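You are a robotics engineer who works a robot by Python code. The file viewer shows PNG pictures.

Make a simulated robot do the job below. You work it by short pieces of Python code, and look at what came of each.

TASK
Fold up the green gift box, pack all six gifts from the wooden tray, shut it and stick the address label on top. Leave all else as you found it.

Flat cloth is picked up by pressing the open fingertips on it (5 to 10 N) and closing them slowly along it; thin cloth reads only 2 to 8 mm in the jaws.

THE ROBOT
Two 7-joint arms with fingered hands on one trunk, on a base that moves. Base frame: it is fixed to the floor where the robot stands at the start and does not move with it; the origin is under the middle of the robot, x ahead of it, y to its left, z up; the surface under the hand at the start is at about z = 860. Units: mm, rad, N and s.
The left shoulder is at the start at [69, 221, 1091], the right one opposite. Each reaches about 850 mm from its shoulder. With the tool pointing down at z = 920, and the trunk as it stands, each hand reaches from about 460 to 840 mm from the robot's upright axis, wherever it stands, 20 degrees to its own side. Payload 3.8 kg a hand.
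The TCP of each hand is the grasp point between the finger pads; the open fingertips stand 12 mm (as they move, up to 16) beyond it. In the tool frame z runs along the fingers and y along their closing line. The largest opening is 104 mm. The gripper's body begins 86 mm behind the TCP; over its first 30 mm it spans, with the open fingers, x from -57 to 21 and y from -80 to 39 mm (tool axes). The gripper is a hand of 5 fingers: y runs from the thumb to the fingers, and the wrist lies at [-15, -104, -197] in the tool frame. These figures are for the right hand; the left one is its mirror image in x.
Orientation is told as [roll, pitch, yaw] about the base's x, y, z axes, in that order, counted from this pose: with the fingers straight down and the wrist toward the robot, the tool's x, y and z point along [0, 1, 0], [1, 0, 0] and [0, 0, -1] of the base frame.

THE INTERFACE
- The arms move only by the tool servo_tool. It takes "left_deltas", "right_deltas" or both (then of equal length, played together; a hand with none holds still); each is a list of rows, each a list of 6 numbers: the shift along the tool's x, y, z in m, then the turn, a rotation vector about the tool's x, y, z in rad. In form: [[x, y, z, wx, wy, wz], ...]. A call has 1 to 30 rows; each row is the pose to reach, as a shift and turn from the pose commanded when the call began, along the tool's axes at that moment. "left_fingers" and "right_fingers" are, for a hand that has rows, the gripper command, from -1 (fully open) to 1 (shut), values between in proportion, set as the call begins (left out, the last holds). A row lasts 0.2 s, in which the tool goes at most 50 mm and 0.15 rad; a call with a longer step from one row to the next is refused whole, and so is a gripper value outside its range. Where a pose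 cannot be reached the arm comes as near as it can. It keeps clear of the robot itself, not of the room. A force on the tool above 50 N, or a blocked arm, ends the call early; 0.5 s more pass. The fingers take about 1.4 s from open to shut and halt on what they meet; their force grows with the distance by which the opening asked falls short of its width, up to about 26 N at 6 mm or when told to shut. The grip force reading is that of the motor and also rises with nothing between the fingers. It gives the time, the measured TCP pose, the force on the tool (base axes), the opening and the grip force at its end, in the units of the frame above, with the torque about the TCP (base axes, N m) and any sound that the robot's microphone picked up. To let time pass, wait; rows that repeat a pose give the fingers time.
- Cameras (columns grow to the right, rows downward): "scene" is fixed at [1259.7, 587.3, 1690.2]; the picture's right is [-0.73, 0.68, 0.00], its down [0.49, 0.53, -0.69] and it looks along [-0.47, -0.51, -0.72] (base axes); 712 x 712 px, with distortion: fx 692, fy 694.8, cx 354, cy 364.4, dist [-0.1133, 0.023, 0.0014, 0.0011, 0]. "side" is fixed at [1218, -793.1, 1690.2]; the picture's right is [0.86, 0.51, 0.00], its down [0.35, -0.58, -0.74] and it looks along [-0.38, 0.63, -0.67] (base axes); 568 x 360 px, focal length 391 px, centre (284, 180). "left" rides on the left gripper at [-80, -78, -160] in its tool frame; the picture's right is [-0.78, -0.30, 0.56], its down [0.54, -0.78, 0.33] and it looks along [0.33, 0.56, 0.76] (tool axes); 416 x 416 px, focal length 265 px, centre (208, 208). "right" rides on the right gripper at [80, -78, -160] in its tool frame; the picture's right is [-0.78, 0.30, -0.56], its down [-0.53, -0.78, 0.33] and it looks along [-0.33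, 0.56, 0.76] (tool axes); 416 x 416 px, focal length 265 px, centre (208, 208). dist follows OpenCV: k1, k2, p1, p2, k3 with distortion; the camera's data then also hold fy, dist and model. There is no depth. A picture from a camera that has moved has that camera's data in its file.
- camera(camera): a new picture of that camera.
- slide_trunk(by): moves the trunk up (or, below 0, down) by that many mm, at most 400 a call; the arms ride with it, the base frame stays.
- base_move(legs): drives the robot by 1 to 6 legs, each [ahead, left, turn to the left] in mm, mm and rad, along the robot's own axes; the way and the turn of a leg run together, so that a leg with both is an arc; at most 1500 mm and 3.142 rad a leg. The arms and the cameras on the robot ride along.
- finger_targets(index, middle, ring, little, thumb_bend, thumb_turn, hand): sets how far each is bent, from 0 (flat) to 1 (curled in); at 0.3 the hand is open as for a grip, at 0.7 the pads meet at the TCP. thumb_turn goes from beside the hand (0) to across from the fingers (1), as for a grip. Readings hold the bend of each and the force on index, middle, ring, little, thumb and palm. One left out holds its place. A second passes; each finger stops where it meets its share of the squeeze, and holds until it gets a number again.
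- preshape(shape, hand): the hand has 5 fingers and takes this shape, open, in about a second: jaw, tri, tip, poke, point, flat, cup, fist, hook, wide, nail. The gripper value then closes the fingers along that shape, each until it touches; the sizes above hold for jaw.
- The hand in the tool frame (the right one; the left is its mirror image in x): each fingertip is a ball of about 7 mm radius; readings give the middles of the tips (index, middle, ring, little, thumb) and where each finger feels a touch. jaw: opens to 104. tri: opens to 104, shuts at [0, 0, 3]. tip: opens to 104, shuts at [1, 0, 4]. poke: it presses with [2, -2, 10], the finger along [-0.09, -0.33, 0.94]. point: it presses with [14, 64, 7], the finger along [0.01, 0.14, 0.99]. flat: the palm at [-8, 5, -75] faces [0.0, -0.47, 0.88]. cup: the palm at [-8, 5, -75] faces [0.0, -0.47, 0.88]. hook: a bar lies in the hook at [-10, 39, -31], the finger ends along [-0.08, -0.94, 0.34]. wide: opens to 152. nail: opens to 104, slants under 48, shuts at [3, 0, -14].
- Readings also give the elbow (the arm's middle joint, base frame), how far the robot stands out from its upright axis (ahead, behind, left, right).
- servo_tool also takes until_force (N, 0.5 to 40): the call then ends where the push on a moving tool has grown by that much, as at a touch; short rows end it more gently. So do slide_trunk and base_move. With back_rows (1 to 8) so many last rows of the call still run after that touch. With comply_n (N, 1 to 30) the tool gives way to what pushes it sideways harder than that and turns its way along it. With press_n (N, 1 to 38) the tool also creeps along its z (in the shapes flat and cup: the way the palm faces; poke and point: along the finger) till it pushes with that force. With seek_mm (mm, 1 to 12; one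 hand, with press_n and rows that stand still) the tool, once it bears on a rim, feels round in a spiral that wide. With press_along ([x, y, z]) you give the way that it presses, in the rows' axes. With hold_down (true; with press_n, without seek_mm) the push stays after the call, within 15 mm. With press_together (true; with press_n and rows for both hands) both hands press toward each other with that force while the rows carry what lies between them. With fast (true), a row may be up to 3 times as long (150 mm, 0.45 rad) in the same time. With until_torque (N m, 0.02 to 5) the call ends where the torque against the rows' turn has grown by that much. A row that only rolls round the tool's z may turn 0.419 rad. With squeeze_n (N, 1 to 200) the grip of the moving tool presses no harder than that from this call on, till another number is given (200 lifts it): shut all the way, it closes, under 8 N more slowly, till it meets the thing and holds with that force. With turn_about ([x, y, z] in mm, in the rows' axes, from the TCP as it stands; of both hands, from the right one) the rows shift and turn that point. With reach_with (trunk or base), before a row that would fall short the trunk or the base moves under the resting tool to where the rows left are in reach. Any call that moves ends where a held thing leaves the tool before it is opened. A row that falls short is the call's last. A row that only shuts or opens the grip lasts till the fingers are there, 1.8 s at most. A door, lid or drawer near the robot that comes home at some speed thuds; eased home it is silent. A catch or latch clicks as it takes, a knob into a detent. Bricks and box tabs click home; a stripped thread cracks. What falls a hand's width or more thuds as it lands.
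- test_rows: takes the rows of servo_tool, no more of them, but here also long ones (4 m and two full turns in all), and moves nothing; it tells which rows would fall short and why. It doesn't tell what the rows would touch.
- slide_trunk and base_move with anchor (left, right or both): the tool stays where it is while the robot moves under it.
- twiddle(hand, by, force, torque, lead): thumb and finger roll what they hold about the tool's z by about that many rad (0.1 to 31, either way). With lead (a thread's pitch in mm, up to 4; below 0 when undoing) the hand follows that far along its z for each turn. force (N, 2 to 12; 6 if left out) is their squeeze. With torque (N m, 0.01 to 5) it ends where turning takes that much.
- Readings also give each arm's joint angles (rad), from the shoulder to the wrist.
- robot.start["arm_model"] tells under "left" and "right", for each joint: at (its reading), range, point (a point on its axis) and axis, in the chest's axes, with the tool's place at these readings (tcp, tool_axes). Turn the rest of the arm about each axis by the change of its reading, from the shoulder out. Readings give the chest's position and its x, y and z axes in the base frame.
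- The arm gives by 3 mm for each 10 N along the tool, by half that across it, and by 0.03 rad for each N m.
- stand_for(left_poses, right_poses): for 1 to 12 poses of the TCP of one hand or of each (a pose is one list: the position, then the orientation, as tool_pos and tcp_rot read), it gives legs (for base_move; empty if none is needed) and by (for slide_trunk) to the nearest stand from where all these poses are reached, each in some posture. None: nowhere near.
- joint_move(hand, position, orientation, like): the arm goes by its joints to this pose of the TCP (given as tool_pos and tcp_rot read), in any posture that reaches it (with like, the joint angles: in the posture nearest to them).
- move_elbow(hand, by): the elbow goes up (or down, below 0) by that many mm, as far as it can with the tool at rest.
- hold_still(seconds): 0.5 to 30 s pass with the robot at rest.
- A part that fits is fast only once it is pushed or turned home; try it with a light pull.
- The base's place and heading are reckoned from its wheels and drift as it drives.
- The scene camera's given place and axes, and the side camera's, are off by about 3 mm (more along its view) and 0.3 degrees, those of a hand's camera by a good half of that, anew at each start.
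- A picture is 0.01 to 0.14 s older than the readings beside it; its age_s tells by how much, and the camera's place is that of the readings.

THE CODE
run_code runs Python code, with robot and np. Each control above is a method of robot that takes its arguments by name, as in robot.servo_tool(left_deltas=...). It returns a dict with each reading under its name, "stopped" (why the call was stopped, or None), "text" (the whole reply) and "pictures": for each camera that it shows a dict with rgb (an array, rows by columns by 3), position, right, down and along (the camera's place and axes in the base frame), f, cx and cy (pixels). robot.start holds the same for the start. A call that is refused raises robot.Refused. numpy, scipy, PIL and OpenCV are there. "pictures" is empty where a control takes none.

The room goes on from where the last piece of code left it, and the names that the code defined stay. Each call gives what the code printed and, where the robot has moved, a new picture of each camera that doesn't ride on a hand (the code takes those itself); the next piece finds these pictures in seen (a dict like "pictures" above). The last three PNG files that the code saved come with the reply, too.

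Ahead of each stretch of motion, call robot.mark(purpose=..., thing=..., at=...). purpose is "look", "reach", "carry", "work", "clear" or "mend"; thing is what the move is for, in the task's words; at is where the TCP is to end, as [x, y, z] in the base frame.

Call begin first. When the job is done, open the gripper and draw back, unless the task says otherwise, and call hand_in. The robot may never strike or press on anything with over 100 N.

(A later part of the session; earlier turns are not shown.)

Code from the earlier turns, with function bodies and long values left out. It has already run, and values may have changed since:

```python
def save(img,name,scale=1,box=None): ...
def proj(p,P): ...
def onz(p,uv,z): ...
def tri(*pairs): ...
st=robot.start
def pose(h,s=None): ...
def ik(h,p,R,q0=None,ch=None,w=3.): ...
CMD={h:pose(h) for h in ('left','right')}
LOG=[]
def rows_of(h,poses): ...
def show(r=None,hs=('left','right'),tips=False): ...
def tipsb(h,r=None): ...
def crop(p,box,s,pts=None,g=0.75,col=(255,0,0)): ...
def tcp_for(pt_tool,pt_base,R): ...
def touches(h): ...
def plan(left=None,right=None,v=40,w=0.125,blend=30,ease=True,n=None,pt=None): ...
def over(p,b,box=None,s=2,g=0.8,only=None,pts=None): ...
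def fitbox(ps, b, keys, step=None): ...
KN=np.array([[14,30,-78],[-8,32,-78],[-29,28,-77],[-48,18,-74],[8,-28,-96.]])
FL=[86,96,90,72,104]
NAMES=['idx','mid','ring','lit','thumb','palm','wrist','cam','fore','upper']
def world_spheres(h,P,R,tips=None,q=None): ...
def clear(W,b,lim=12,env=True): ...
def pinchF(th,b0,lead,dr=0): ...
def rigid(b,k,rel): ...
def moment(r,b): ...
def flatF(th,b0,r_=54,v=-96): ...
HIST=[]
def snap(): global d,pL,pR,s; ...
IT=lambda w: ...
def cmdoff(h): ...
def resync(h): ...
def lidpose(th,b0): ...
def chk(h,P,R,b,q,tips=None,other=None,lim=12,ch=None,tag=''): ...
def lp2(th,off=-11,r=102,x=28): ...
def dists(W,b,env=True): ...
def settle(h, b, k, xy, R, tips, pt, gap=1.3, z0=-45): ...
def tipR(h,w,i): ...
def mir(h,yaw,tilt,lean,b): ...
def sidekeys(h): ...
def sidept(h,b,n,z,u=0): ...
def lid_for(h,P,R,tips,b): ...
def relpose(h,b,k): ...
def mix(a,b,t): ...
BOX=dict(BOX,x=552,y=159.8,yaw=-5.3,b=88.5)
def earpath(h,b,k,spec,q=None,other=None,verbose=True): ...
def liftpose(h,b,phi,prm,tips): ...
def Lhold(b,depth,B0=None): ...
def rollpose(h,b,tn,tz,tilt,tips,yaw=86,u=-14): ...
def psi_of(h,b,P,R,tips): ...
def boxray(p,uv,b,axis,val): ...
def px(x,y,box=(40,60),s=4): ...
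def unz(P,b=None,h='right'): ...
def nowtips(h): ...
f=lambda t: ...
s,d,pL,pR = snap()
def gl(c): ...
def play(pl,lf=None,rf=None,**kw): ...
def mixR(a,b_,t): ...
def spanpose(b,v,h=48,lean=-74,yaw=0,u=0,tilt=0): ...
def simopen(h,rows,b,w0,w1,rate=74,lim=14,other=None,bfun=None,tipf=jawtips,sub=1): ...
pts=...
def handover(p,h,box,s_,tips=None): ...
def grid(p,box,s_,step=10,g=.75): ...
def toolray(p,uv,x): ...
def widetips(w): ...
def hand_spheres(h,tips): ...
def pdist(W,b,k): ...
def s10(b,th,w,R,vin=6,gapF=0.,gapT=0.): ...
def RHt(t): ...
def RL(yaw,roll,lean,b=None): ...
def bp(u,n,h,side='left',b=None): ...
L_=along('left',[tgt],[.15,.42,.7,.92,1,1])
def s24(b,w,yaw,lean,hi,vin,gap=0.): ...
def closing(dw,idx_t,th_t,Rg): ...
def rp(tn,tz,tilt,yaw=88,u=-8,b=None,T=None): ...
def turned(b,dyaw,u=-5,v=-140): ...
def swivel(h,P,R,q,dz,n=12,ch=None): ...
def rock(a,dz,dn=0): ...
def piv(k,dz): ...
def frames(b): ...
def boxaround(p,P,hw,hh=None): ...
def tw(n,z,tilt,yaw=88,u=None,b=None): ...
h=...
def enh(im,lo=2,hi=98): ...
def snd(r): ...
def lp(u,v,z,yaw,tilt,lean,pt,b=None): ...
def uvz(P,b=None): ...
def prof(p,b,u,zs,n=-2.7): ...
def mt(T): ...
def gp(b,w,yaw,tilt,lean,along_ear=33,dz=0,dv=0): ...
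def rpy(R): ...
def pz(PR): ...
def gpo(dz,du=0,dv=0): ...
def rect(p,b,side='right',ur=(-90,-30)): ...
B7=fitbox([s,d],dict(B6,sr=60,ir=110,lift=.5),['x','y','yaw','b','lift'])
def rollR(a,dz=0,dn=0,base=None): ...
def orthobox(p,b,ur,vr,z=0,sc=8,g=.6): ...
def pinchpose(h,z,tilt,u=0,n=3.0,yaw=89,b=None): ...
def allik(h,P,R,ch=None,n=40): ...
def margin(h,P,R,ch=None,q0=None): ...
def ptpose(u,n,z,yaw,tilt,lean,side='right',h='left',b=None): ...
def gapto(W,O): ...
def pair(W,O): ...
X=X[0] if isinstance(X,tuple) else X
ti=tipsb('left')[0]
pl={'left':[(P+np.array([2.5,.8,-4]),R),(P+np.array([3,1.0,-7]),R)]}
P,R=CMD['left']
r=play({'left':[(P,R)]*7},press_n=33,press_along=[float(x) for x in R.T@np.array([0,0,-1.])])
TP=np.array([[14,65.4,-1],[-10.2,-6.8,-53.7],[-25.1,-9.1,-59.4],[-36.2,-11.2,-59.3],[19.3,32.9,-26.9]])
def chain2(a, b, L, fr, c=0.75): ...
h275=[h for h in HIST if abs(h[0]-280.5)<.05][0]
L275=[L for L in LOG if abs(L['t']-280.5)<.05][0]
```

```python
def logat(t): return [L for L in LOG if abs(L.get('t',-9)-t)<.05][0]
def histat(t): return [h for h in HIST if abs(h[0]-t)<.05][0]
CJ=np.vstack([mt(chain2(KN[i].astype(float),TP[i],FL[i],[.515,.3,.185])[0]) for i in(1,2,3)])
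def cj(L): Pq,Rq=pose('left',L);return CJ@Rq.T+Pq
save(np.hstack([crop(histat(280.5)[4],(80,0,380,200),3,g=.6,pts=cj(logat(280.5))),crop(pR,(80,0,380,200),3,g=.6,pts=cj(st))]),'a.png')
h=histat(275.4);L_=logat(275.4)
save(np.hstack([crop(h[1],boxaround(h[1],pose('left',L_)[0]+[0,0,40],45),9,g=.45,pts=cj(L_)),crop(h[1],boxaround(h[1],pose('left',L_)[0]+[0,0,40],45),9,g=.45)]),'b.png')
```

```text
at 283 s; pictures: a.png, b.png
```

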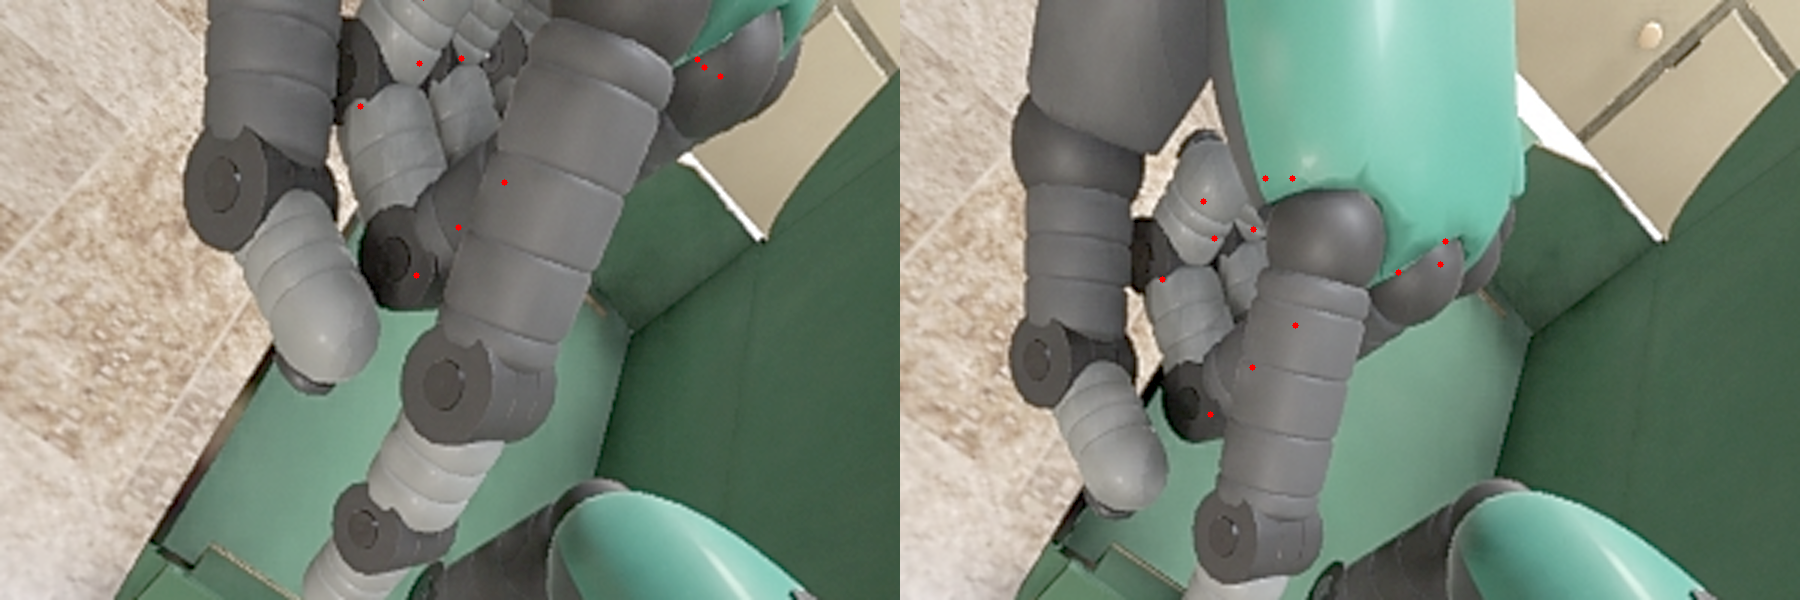

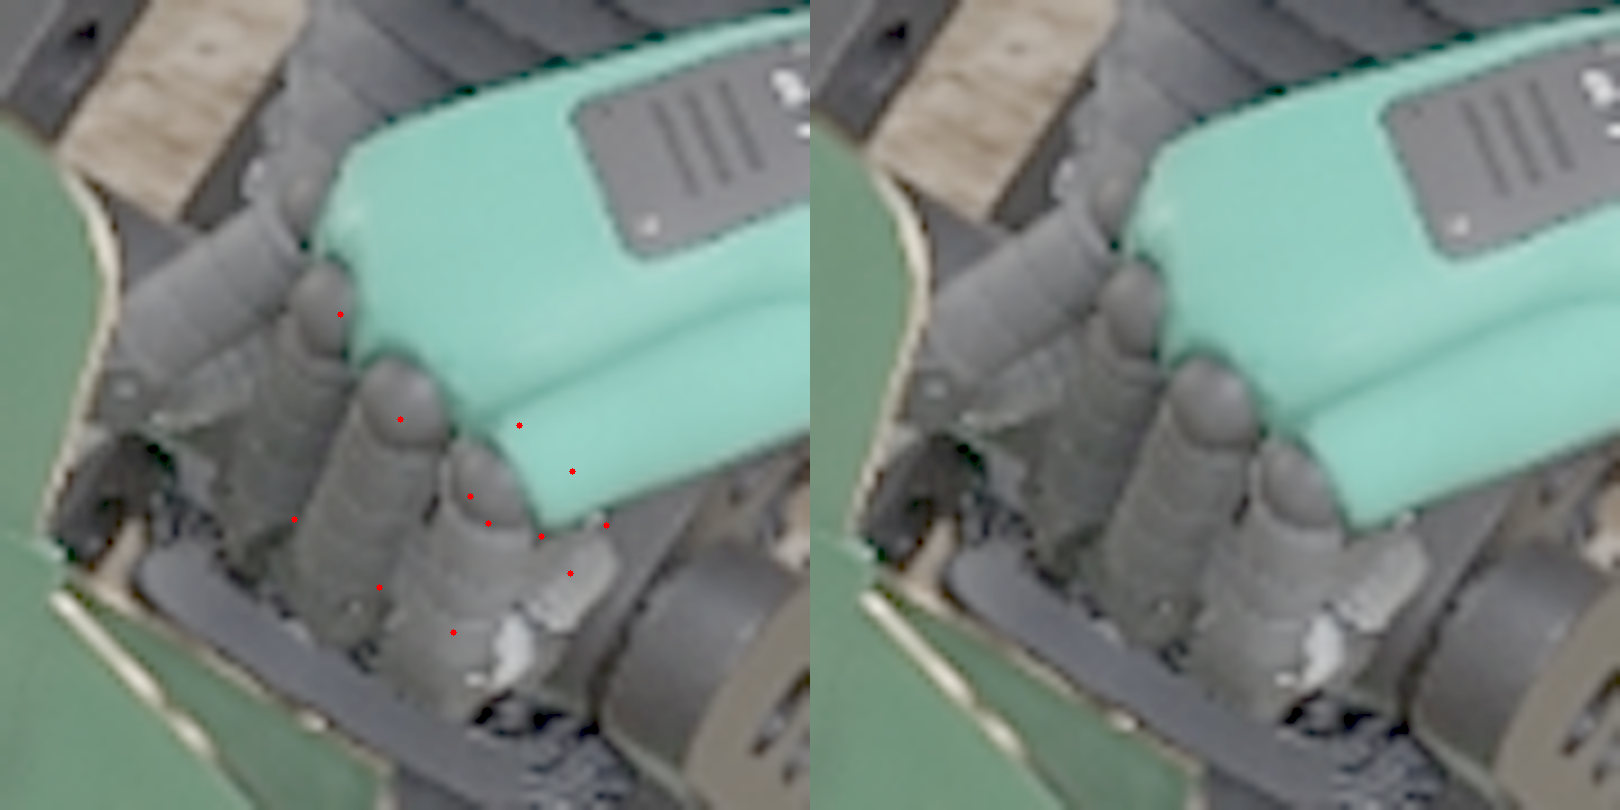

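```python
def point_spheres(h):
    S=[]
    def cap(a,b,r0,r1,name):
        for t in np.linspace(0,1,max(2,int(np.linalg.norm(np.subtract(b,a))/3))):S.append((*(np.array(a)*(1-t)+np.array(b)*t),r0*(1-t)+r1*t,name))
    for i in(1,2,3):
        c=chain2(KN[i].astype(float),TP[i],FL[i],[.515,.3,.185])[0]+[0,-1,0]
        for j,(r0,r1) in enumerate([(10,9),(9,7.5),(7.5,6.5)]):cap(c[j],c[j+1],r0,r1,i)
    H=hand_spheres('right',TP);S=np.vstack([S,H[np.isin(H[:,4],[0,5,6,7])]])
    S=list(map(tuple,S));cap([8,-28,-96],[32,0,-60],15,14,4);cap([32,0,-60],[30,20,-42],11,10,4);cap([30,20,-42],TP[4],9,7.5,4)
    S=np.array(S)
    if h=='left':S[:,0]*=-1
    return S
PS=point_spheres('left');WR=world_spheres('right',*pose('right'),None,np.array(st['right_joint angles']))
def wsp(S,P,R): W=S.copy();W[:,:3]=S[:,:3]@R.T+P;return W
ridge=np.array([sidept('right',BOX,5.8,74.5,u) for u in np.arange(-65,-10,1.)])
res=[]
for yaw in range(40,111,10):
 for tilt in(0,10,20,30):
  for lean in(-5,5,15,25):
   for u in(-62,-55,-48):
    for f,ct in((2,[26,2,-38]),(3,[38,-1,-42])):
     R=mir('left',yaw,tilt,lean,BOX);P=tcp_for(ct,sidept('right',BOX,5.8,95,u),R);W=wsp(PS,P,R)
     dxy=np.linalg.norm(W[:,None,:2]-ridge[None,:,:2],axis=2);ok=dxy<W[:,None,3]
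     hgt=np.where(ok,W[:,None,2]-np.sqrt(np.maximum(W[:,None,3]**2-dxy**2,0))-ridge[None,:,2],1e3);i,j=np.unravel_index(hgt.argmin(),hgt.shape)
     P=P-[0,0,hgt.min()+3];W=wsp(PS,P,R);nrm=ridge[j]-(W[i,:3]+[0,0,3]);nrm/=np.linalg.norm(nrm)
     g=gapto(W,WR)
     if g>6 and W[i,4] in(1,2,3) and nrm[1]>-.15 and nrm[2]<-.8:
        D=dists(W,BOX);o=min(v.min() for k,v in D.items() if k not in('sr','ir','orr','fr'))
        res.append((round(g),round(o),yaw,tilt,lean,u,f,NAMES[int(W[i,4])],j-65,nrm.round(2).tolist(),PS[i,:3].round().tolist()))
res.sort(key=lambda x:-min(x[0],x[1]+8))
for x in res[:25]:print(x)
```

```text
(14, 1, 40, 30, 15, -62, 3, 'lit', np.int64(-63), [-0.03, -0.08, -1.0], [38.0, -2.0, -42.0])
(9, 1, 50, 30, -5, -48, 3, 'ring', np.int64(-64), [-0.02, 0.18, -0.98], [25.0, -11.0, -43.0])
(13, 1, 50, 30, 15, -62, 3, 'lit', np.int64(-63), [-0.05, -0.09, -0.99], [38.0, -2.0, -42.0])
(11, 1, 60, 30, 15, -62, 3, 'lit', np.int64(-62), [0.06, -0.1, -0.99], [38.0, -2.0, -42.0])
(11, 1, 70, 30, 15, -62, 3, 'lit', np.int64(-62), [0.04, -0.11, -0.99], [38.0, -2.0, -42.0])
(11, 1, 80, 30, 15, -62, 3, 'lit', np.int64(-62), [0.02, -0.12, -0.99], [38.0, -2.0, -42.0])
(9, 1, 90, 30, 15, -62, 3, 'lit', np.int64(-62), [-0.0, -0.12, -0.99], [38.0, -2.0, -42.0])
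(8, 0, 40, 0, 5, -62, 3, 'lit', np.int64(-53), [0.05, 0.39, -0.92], [41.0, 8.0, -39.0])
(11, 0, 40, 10, 5, -62, 3, 'lit', np.int64(-53), [0.0, 0.41, -0.91], [41.0, 8.0, -39.0])
(10, 0, 40, 20, 15, -62, 3, 'lit', np.int64(-53), [-0.01, 0.42, -0.91], [41.0, 8.0, -39.0])
(9, 0, 40, 30, 15, -62, 2, 'ring', np.int64(-63), [-0.04, 0.02, -1.0], [26.0, 1.0, -38.0])
(8, 1, 40, 30, 15, -55, 3, 'lit', np.int64(-56), [-0.03, -0.08, -1.0], [38.0, -2.0, -42.0])
(11, 0, 40, 30, 25, -62, 3, 'lit', np.int64(-59), [0.05, 0.08, -1.0], [39.0, 1.0, -41.0])
(10, 0, 50, 30, 5, -62, 2, 'ring', np.int64(-63), [-0.04, 0.0, -1.0], [26.0, 1.0, -38.0])
(8, 0, 50, 30, 25, -62, 3, 'lit', np.int64(-60), [-0.05, 0.13, -0.99], [39.0, 1.0, -41.0])
(15, 0, 70, 30, -5, -55, 3, 'ring', np.int64(-65), [0.34, 0.25, -0.91], [25.0, -5.0, -40.0])
(9, 0, 70, 30, 5, -55, 3, 'ring', np.int64(-65), [0.41, 0.28, -0.87], [25.0, -5.0, -40.0])
(15, 0, 80, 30, -5, -55, 3, 'ring', np.int64(-65), [0.36, -0.03, -0.93], [25.0, -5.0, -40.0])
(9, 0, 80, 30, 5, -55, 3, 'ring', np.int64(-65), [0.43, -0.02, -0.9], [25.0, -5.0, -40.0])
(16, 0, 90, 20, -5, -55, 3, 'ring', np.int64(-65), [0.29, 0.04, -0.95], [25.0, -2.0, -39.0])
(15, 0, 90, 30, -5, -55, 3, 'ring', np.int64(-65), [0.3, 0.11, -0.95], [25.0, -2.0, -39.0])
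(9, 0, 90, 30, 5, -55, 3, 'ring', np.int64(-65), [0.36, 0.11, -0.93], [25.0, -2.0, -39.0])
(13, -1, 40, 0, -5, -62, 3, 'lit', np.int64(-53), [0.01, 0.35, -0.94], [41.0, 8.0, -39.0])
(7, 0, 40, 10, 15, -62, 3, 'lit', np.int64(-53), [0.03, 0.45, -0.89], [41.0, 8.0, -39.0])
(8, -1, 40, 20, 5, -62, 2, 'ring', np.int64(-60), [-0.01, 0.24, -0.97], [26.0, 4.0, -36.0])
at 283 s; pictures: none, as the robot has not moved
```

```python
resync('left');q0=np.array(st['left_joint angles'])
for yaw,tilt,lean,u in[(60,40,0,-42),(70,40,0,-45),(80,42,0,-48),(70,35,-8,-45),(60,35,-10,-42),(80,45,-10,-48),(55,38,-15,-40)]:
    tg=ptpose(u,-4.5,77,yaw,tilt,lean);q,e,a,m=ik('left',*tg,q0);W=wsp(PS,*tg);print((yaw,tilt,lean),round(e,1),round(m,2),pair(W,WR),clear(W,BOX,12))
    r=robot.test_rows(left_deltas=rows_of('left',[ptpose(u,-12,85,(yaw+35)/2,tilt/2,4),tg,ptpose(u,10,60,yaw,tilt,lean)]));print('   ',r['text'].split('\n')[0][:160])
```

```text
(60, 40, 0) 0.0 0.41 [(24, 'idx', 'thumb'), (24, 'mid', 'idx')] idx-sr:-1 mid-front:-1 thumb-front:-1 idx-or:0 idx-ir:2 idx-fr:4 ring-front:10
    every row is in reach
(70, 40, 0) 0.0 0.52 [(18, 'mid', 'idx'), (19, 'ring', 'idx'), (24, 'mid', 'palm'), (25, 'idx', 'palm'), (25, 'ring', 'palm')] idx-sr:-1 thumb-front:-1 wrist-front:-1 idx-or:0 idx-ir:2 idx-fr:4 palm-front:11 mid-front:12
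    every row is in reach
(80, 42, 0) 0.0 0.67 [(11, 'ring', 'idx'), (12, 'mid', 'idx'), (13, 'lit', 'mid'), (15, 'ring', 'mid'), (19, 'mid', 'palm')] thumb-front:-5 wrist-front:-4 idx-sr:-2 idx-or:0 idx-ir:1 idx-fr:4 palm-front:6 wrist-fl:8
    every row is in reach
(70, 35, -8) 0.0 0.45 [(18, 'mid', 'idx'), (18, 'ring', 'idx'), (20, 'ring', 'palm'), (21, 'mid', 'palm')] idx-sr:-1 idx-or:0 idx-ir:2 thumb-front:2 idx-fr:4
    every row is in reach
(60, 35, -10) 0.0 0.34 [(24, 'idx', 'thumb'), (24, 'mid', 'idx')] idx-sr:-1 idx-or:0 thumb-front:1 idx-ir:3 mid-front:3 idx-fr:4
    every row is in reach
(80, 45, -10) 0.0 0.68 [(10, 'mid', 'idx'), (10, 'ring', 'idx'), (13, 'lit', 'mid'), (14, 'ring', 'mid'), (19, 'ring', 'palm')] thumb-front:-12 wrist-front:-10 idx-sr:-2 palm-front:-1 idx-or:0 wrist-fl:0 idx-ir:1 idx-fr:4
    every row is in reach
(55, 38, -15) 0.0 0.31 [(22, 'idx', 'thumb')] thumb-front:-2 idx-sr:-1 mid-front:-1 idx-or:0 idx-ir:3 idx-fr:4 ring-front:8 thumb-ir:10
    every row is in reach
at 283 s; pictures: scene, side
```

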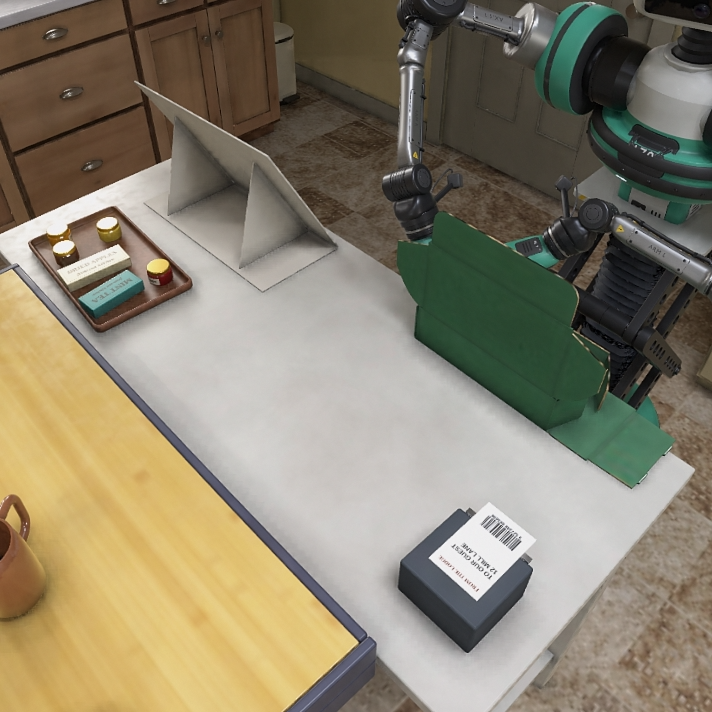

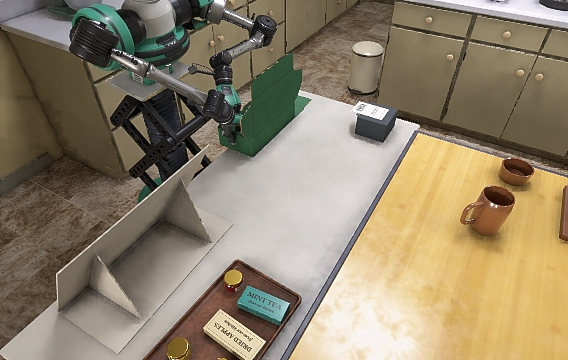

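```python
def pdir(yaw,ang,side='right',h='left'):
    f=mir(h,yaw,0,0,BOX)[:,1];return -f*np.sin(np.radians(ang))+np.array([0,0,-np.cos(np.radians(ang))])
for yaw,tilt,lean,u in[(65,25,0,-44),(65,22,-8,-44),(72,24,-8,-45),(55,24,-8,-40),(75,22,0,-46)]:
    tg=ptpose(u,1.5,82,yaw,tilt,lean);W=wsp(PS,*tg);print((yaw,tilt,lean),pair(W,WR),clear(W,BOX,10))
    e=(tg[0]+16*pdir(yaw,48),tg[1]);W=wsp(PS,*e);print('     ',pair(W,WR),clear(W[W[:,4]!=0],BOX,10))
```

```text
(65, 25, 0) [(21, 'mid', 'palm'), (22, 'idx', 'palm'), (22, 'mid', 'idx'), (23, 'ring', 'palm')] idx-sr:-1 idx-ir:2 idx-or:5 idx-fr:8
      [] thumb-front:3 mid-front:4
(65, 22, -8) [(20, 'mid', 'palm'), (21, 'ring', 'palm'), (22, 'mid', 'idx'), (24, 'ring', 'idx'), (25, 'idx', 'palm')] idx-sr:-1 idx-ir:2 idx-or:5 idx-fr:8
      [] thumb-front:4 mid-front:7
(72, 24, -8) [(16, 'mid', 'palm'), (17, 'ring', 'palm'), (18, 'mid', 'idx'), (20, 'ring', 'idx'), (24, 'idx', 'palm')] idx-sr:-1 idx-ir:2 idx-or:5 idx-fr:8
      [] thumb-front:4
(55, 24, -8) [(24, 'idx', 'palm'), (25, 'mid', 'palm')] idx-sr:-1 idx-ir:2 idx-or:5 idx-fr:8
      [] mid-front:0 thumb-front:3 ring-front:7
(75, 22, 0) [(13, 'mid', 'palm'), (15, 'mid', 'idx'), (15, 'ring', 'palm'), (18, 'ring', 'idx'), (20, 'idx', 'palm')] idx-sr:-1 idx-ir:2 idx-or:5 idx-fr:8
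      [(22, 'idx', 'palm'), (25, 'mid', 'palm')] thumb-front:7
at 283 s; pictures: none, as the robot has not moved
```

```python
o=(70,21,-5)
wl=[ptpose(-40,-13,76,40,9,8),ptpose(-43,-8,90,55,15,2),ptpose(-45,-0.5,86,*o)]
pl=plan(left=wl,v=14,w=.12,blend=8)
for P,R in pl['left']: W=wsp(PS,P,R);print(pair(W,WR),clear(W,BOX,6))
robot.mark(purpose='mend',thing='top of the right inner side wall of the green gift box',at=wl[-1][0].round().tolist())
r=play(pl);show(r);print(unz(tipsb('left')[0],BOX),st['left_fingertips'][0])
snap()
ti=tipsb('left')[0]
save(np.hstack([crop(pR,(110,140,230,260),7,g=0.6,pts=np.array([ti,X,X+[25,0,0]])),crop(pL,(170,140,290,260),7,g=0.6,pts=np.array([ti,X,X+[15,0,0]]))]),'b.png')
```

```text
[(21, 'palm', 'palm'), (23, 'idx', 'palm'), (23, 'mid', 'palm'), (24, 'idx', 'idx'), (24, 'idx', 'thumb')] idx-ir:-8 idx-fr:-7 idx-or:-6 mid-front:-6 idx-sr:-5 ring-front:-3 thumb-front:-2 lit-front:0 thumb-ir:4
[(21, 'idx', 'thumb'), (22, 'idx', 'palm'), (22, 'palm', 'palm'), (23, 'mid', 'palm'), (24, 'ring', 'palm')] idx-or:-5 idx-sr:-4 idx-fr:-2 idx-ir:0 mid-front:4 thumb-ir:4 thumb-sr:5
[(18, 'idx', 'thumb'), (21, 'idx', 'palm'), (22, 'ring', 'palm'), (24, 'mid', 'palm'), (25, 'palm', 'palm')] idx-or:6
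[(19, 'idx', 'thumb'), (20, 'ring', 'palm'), (21, 'idx', 'palm'), (22, 'mid', 'palm'), (23, 'ring', 'idx')] 
[(19, 'ring', 'palm'), (20, 'mid', 'palm'), (21, 'idx', 'palm'), (21, 'idx', 'thumb'), (22, 'ring', 'idx')] 
[(17, 'ring', 'palm'), (18, 'mid', 'palm'), (20, 'ring', 'idx'), (21, 'mid', 'idx'), (22, 'idx', 'palm')] 
[(15, 'mid', 'palm'), (16, 'ring', 'palm'), (18, 'mid', 'idx'), (19, 'ring', 'idx'), (22, 'idx', 'palm')] 
[(15, 'mid', 'palm'), (15, 'ring', 'palm'), (17, 'mid', 'idx'), (18, 'ring', 'idx'), (22, 'idx', 'palm')] idx-sr:5
[(14, 'mid', 'palm'), (15, 'ring', 'palm'), (17, 'mid', 'idx'), (18, 'ring', 'idx'), (23, 'idx', 'palm')] idx-sr:4
t 286.3 stopped None | sound []
  left pos [481.4, 87.1, 925.8] rot [0.081, -0.338, -1.229] F [-0.5, -0.5, -0.3] w 96.1 ff [0.0, 0.0, 0.0, 0.0, 0.0, 0.1] q [ 1.35  0.77 -1.58  2.1   0.92 -0.53  0.31] elb [ 328.  553. 1112.]
  right pos [532.7, 30.0, 895.9] rot [-0.005, 0.055, 1.558] F [-2.5, 3.9, 11.5] w 13.1 ff [14.1, 5.0, 2.1, 0.0, 18.5, 0.0] q [-0.96  2.51  0.61  1.73 -0.43  0.62  1.78] elb [ 333. -228. 1287.]
[[-44.6   1.2  81.9]] [-13.9, 61.9, 0.4]
at 286 s; pictures: scene, side, b.png
```

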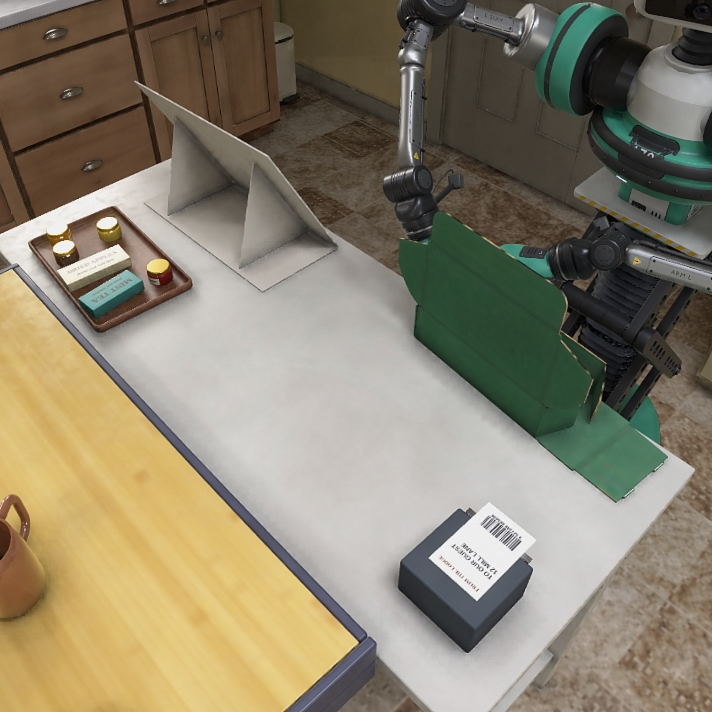

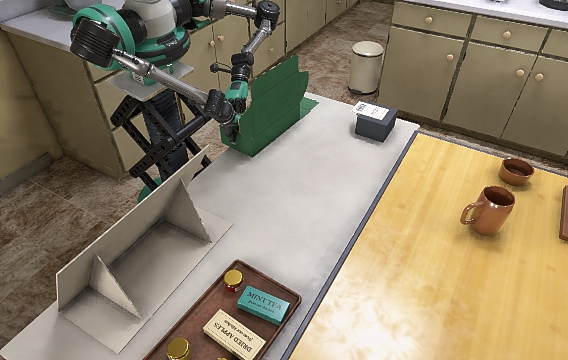

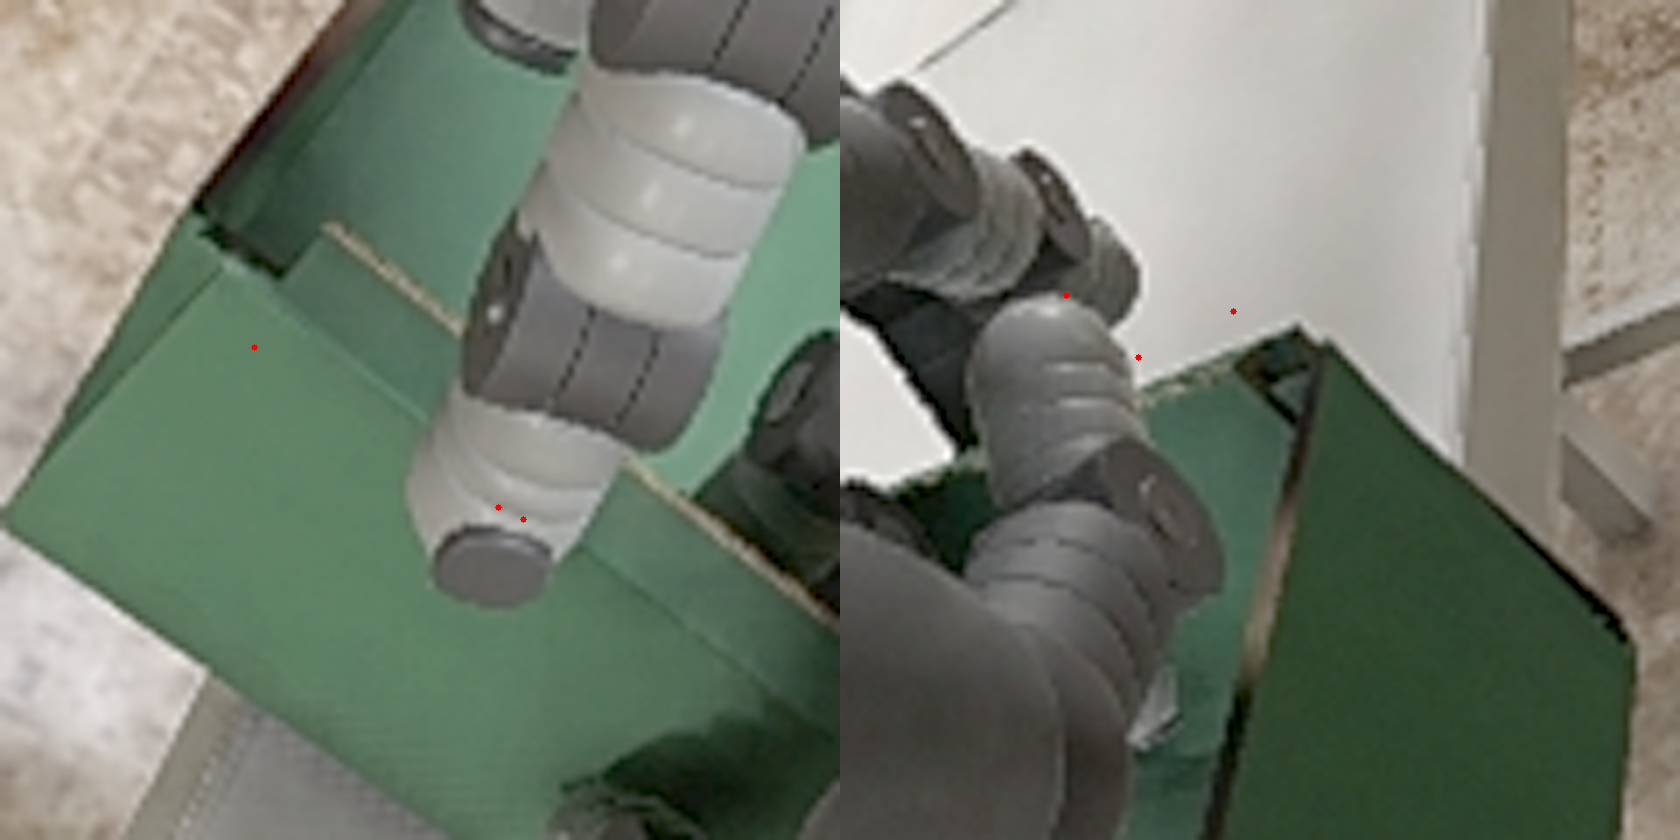

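```python
Bn=fitbox([s,d],dict(BOX,yaw=-6,x=547,y=166),['x','y','yaw','b','lift'])
Bn=fitbox([s,d,pR,pL],Bn,['x','y','yaw','f'])
BOX.update(Bn,lift=0)
X=tri((pR,(110+330/7,140+227/7)),(pL,(170+(1238-840)/7,140+365/7)));print(X);X=X[0];print(unz(X,BOX),unz(tipsb('left')[0],BOX),unz(tipsb('right'),BOX))
print(unz(onz(pL,(170+(1190-840)/7,140+384/7),937.),BOX));touches('right')
save(over(s,BOX,boxaround(s,[540,200,900],170),3),'a.png')
```

```text
{'x': 544.3, 'y': 169.9, 'yaw': -4.8, 'b': 89.8, 'lift': -0.1} 1672
{'x': 542.5, 'y': 170.5, 'yaw': -5.1, 'f': 90.1} 9069
(array([467.3,  43.1, 936.4]), [2.1, 2.1])
[[-63.6   5.9  73.4]] [[-41.4  -8.3  81.9]] [[-3.9 10.1 29. ]
 [13.1 12.7 29.8]
 [28.9 12.6 34.1]
 [44.  16.  45.1]
 [ 2.1 -6.5 33.7]]
[[-59.7   6.6  74. ]]
touch raw [[5.8, 9.3, 2.5], [-10.0, 8.0, 2.0], [-27.2, 6.3, -0.1], None, [0.8, -1.7, -0.1]]
  finger 0 base [527.   39.2 892.9] from tip (tool) [ 0.  -2.8 -0.7] d 2.9
  finger 1 base [542.8  37.8 893.5] from tip (tool) [ 1.4 -5.3 -0.4] d 5.5
  finger 2 base [560.   36.  895.8] from tip (tool) [ 0.  -5.5  1.6] d 5.7
  finger 4 base [531.9  28.3 896.1] from tip (tool) [-0.2  3.5  0.4] d 3.5
at 286 s; pictures: a.png
```

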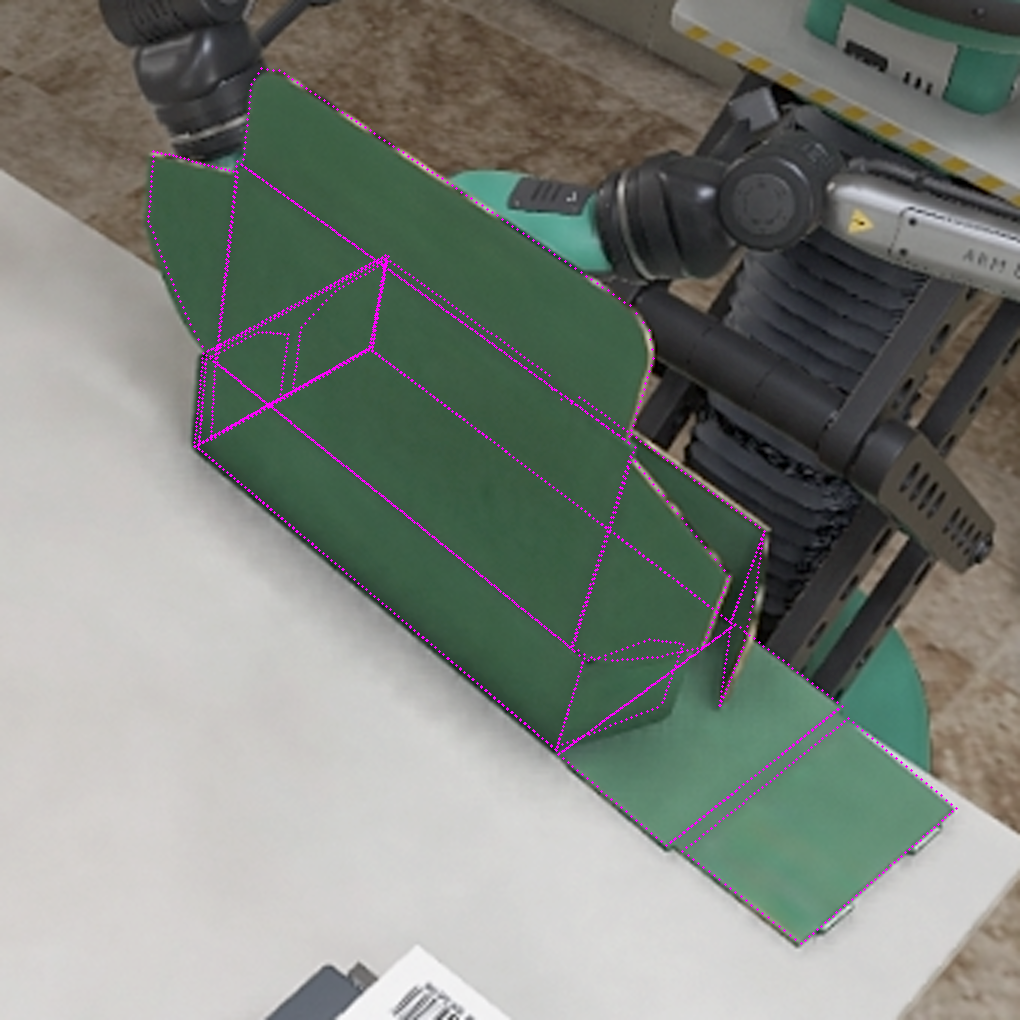

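```python
resync('left');resync('right');P,R=CMD['left'];Pr,Rr=CMD['right'];Mb=frames(BOX)['base'][:3,:3]
pl={'left':[(P+Mb@[1,5,2.5],R),(P+Mb@[2,9.3,2],R),(P+Mb@[2,9.8,0],R)],'right':[(Pr+[0,.5,-1.5],Rr),(Pr+[0,1,-3],Rr),(Pr+[0,1,-3],Rr)]}
robot.mark(purpose='work',thing='top of the right inner side wall of the green gift box',at=(P+Mb@[-2,16,-10]).round().tolist())
r=play(pl);show(r);print(unz(tipsb('left')[0],BOX));touches('left');resync('left')
P,R=CMD['left'];dv=pdir(65,38)
r=play({'left':[(P,R)]*7},press_n=28,press_along=[float(x) for x in R.T@dv])
print(snd(r));show(r);print(resync('left'),resync('right'));print(unz(tipsb('left')[0],BOX));touches('left')
snap()
save(np.hstack([crop(pR,(110,120,250,260),6,g=0.6),crop(pL,(160,130,300,270),6,g=0.6)]),'b.png')
print(r['text'][:200], r['text'][-200:])
```

```text
t 287.8 stopped None | sound []
  left pos [484.4, 97.2, 926.3] rot [0.081, -0.338, -1.229] F [0.5, -0.1, -1.1] w 96.1 ff [0.0, 0.0, 0.0, 0.1, 0.0, 0.1] q [ 1.36  0.8  -1.59  2.1   0.96 -0.51  0.27] elb [ 325.  560. 1121.]
  right pos [532.6, 30.0, 895.5] rot [-0.005, 0.053, 1.559] F [-3.6, 0.1, 16.8] w 13.2 ff [14.0, 5.0, 1.9, 0.1, 21.0, 0.0] q [-0.96  2.51  0.61  1.73 -0.43  0.62  1.78] elb [ 333. -228. 1286.]
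[[-39.3   2.   82.4]]
touch raw [[-13.6, 65.8, -15.3], None, None, None, None]
  finger 0 base [489.7  38.2 961.5] from tip (tool) [  0.3   3.9 -15.7] d 16.2
['left_mean force: [1.87, -2.72, 8.94]', 'right_mean force: [-3.46, 1.59, 15.5]']
t 289.7 stopped None | sound []
  left pos [477.8, 112.2, 909.1] rot [0.077, -0.368, -1.228] F [4.9, -7.0, 17.9] w 0.3 ff [10.7, 0.0, 0.0, 0.0, 8.3, 0.0] q [ 1.31  0.86 -1.61  2.12  0.92 -0.43  0.24] elb [ 305.  575. 1112.]
  right pos [532.3, 30.1, 895.5] rot [-0.005, 0.053, 1.559] F [-3.2, 2.6, 16.4] w 13.1 ff [14.7, 5.5, 2.0, 0.0, 20.1, 0.1] q [-0.97  2.51  0.61  1.73 -0.42  0.62  1.78] elb [ 334. -228. 1284.]
[ -0.2   4.4 -11.1] [-0.4 -0.9 -9.9]
[[-44.2   9.8  75.1]]
touch raw [[-10.5, 80.0, -1.2], None, None, None, [-14.6, 9.7, -21.6]]
  finger 0 base [492.9  38.5 938.2] from tip (tool) [3.1 7.9 3.1] d 9.0
  finger 4 base [463.1 105.1 931.6] from tip (tool) [  3.1 -24.2  10.9] d 26.7
t: 289.7
left_tool_pos: [477.8, 112.2, 909.1]
left_tcp_rot: [0.077, -0.368, -1.228]
left_ft_force: [4.9, -7.0, 17.9]
left_mean force: [1.87, -2.72, 8.94]
left_ft_torque: [-0.55, 0.1, 0.22]
left_grip_w heading: [73.4, 150.8, -0.005]
stands out: [525.0, 374.0, 485.0, 459.0]
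chest position: [65.7, 151.5, 1191.2]
chest axes: [[0.9953, -0.0035, -0.0964], [0.0035, 1.0, 0.0001], [0.0964, -0.0005, 0.9953]]
at 290 s; pictures: scene, side, b.png
```

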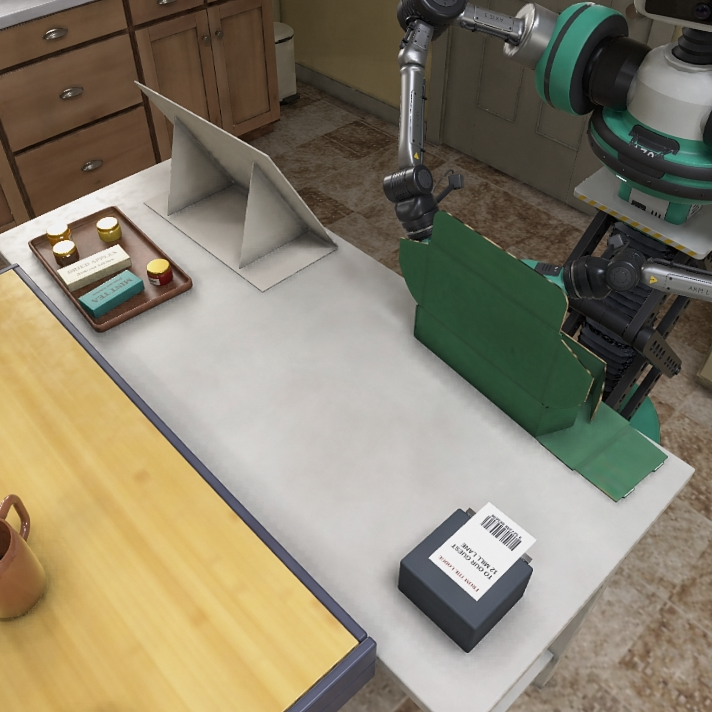

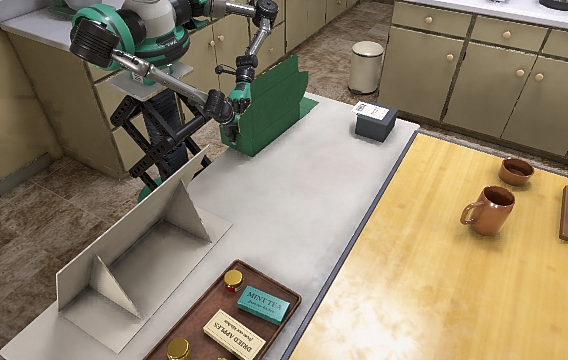

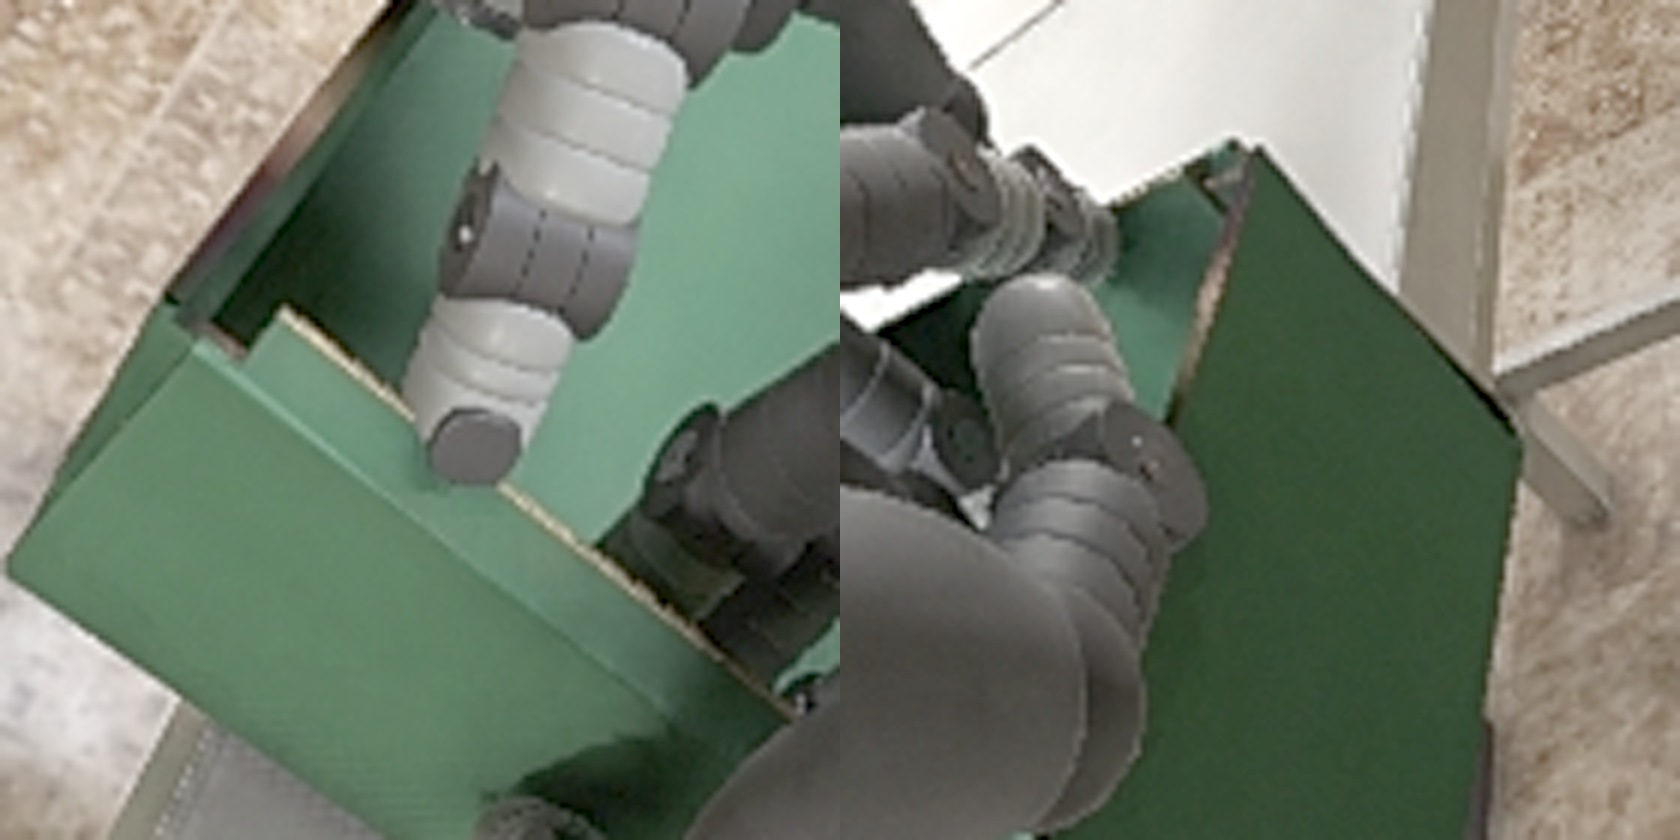

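```python
h=HIST[-2]
save(np.hstack([crop(h[4],(125,155,175,205),16,g=0.55),crop(h[3],(205,175,255,225),16,g=0.5)]),'a.png')
save(np.hstack([crop(h[3],(190,215,250,275),13,g=0.45),crop(histat(280.5)[3],(195,185,255,245),13,g=0.45)]),'b.png')
save(np.hstack([rect(hh[4],BOX) for hh in HIST[-2:]]+[rect(histat(271.4)[4],B7)]),'c.png')
```

```text
at 290 s; pictures: a.png, b.png, c.png
```

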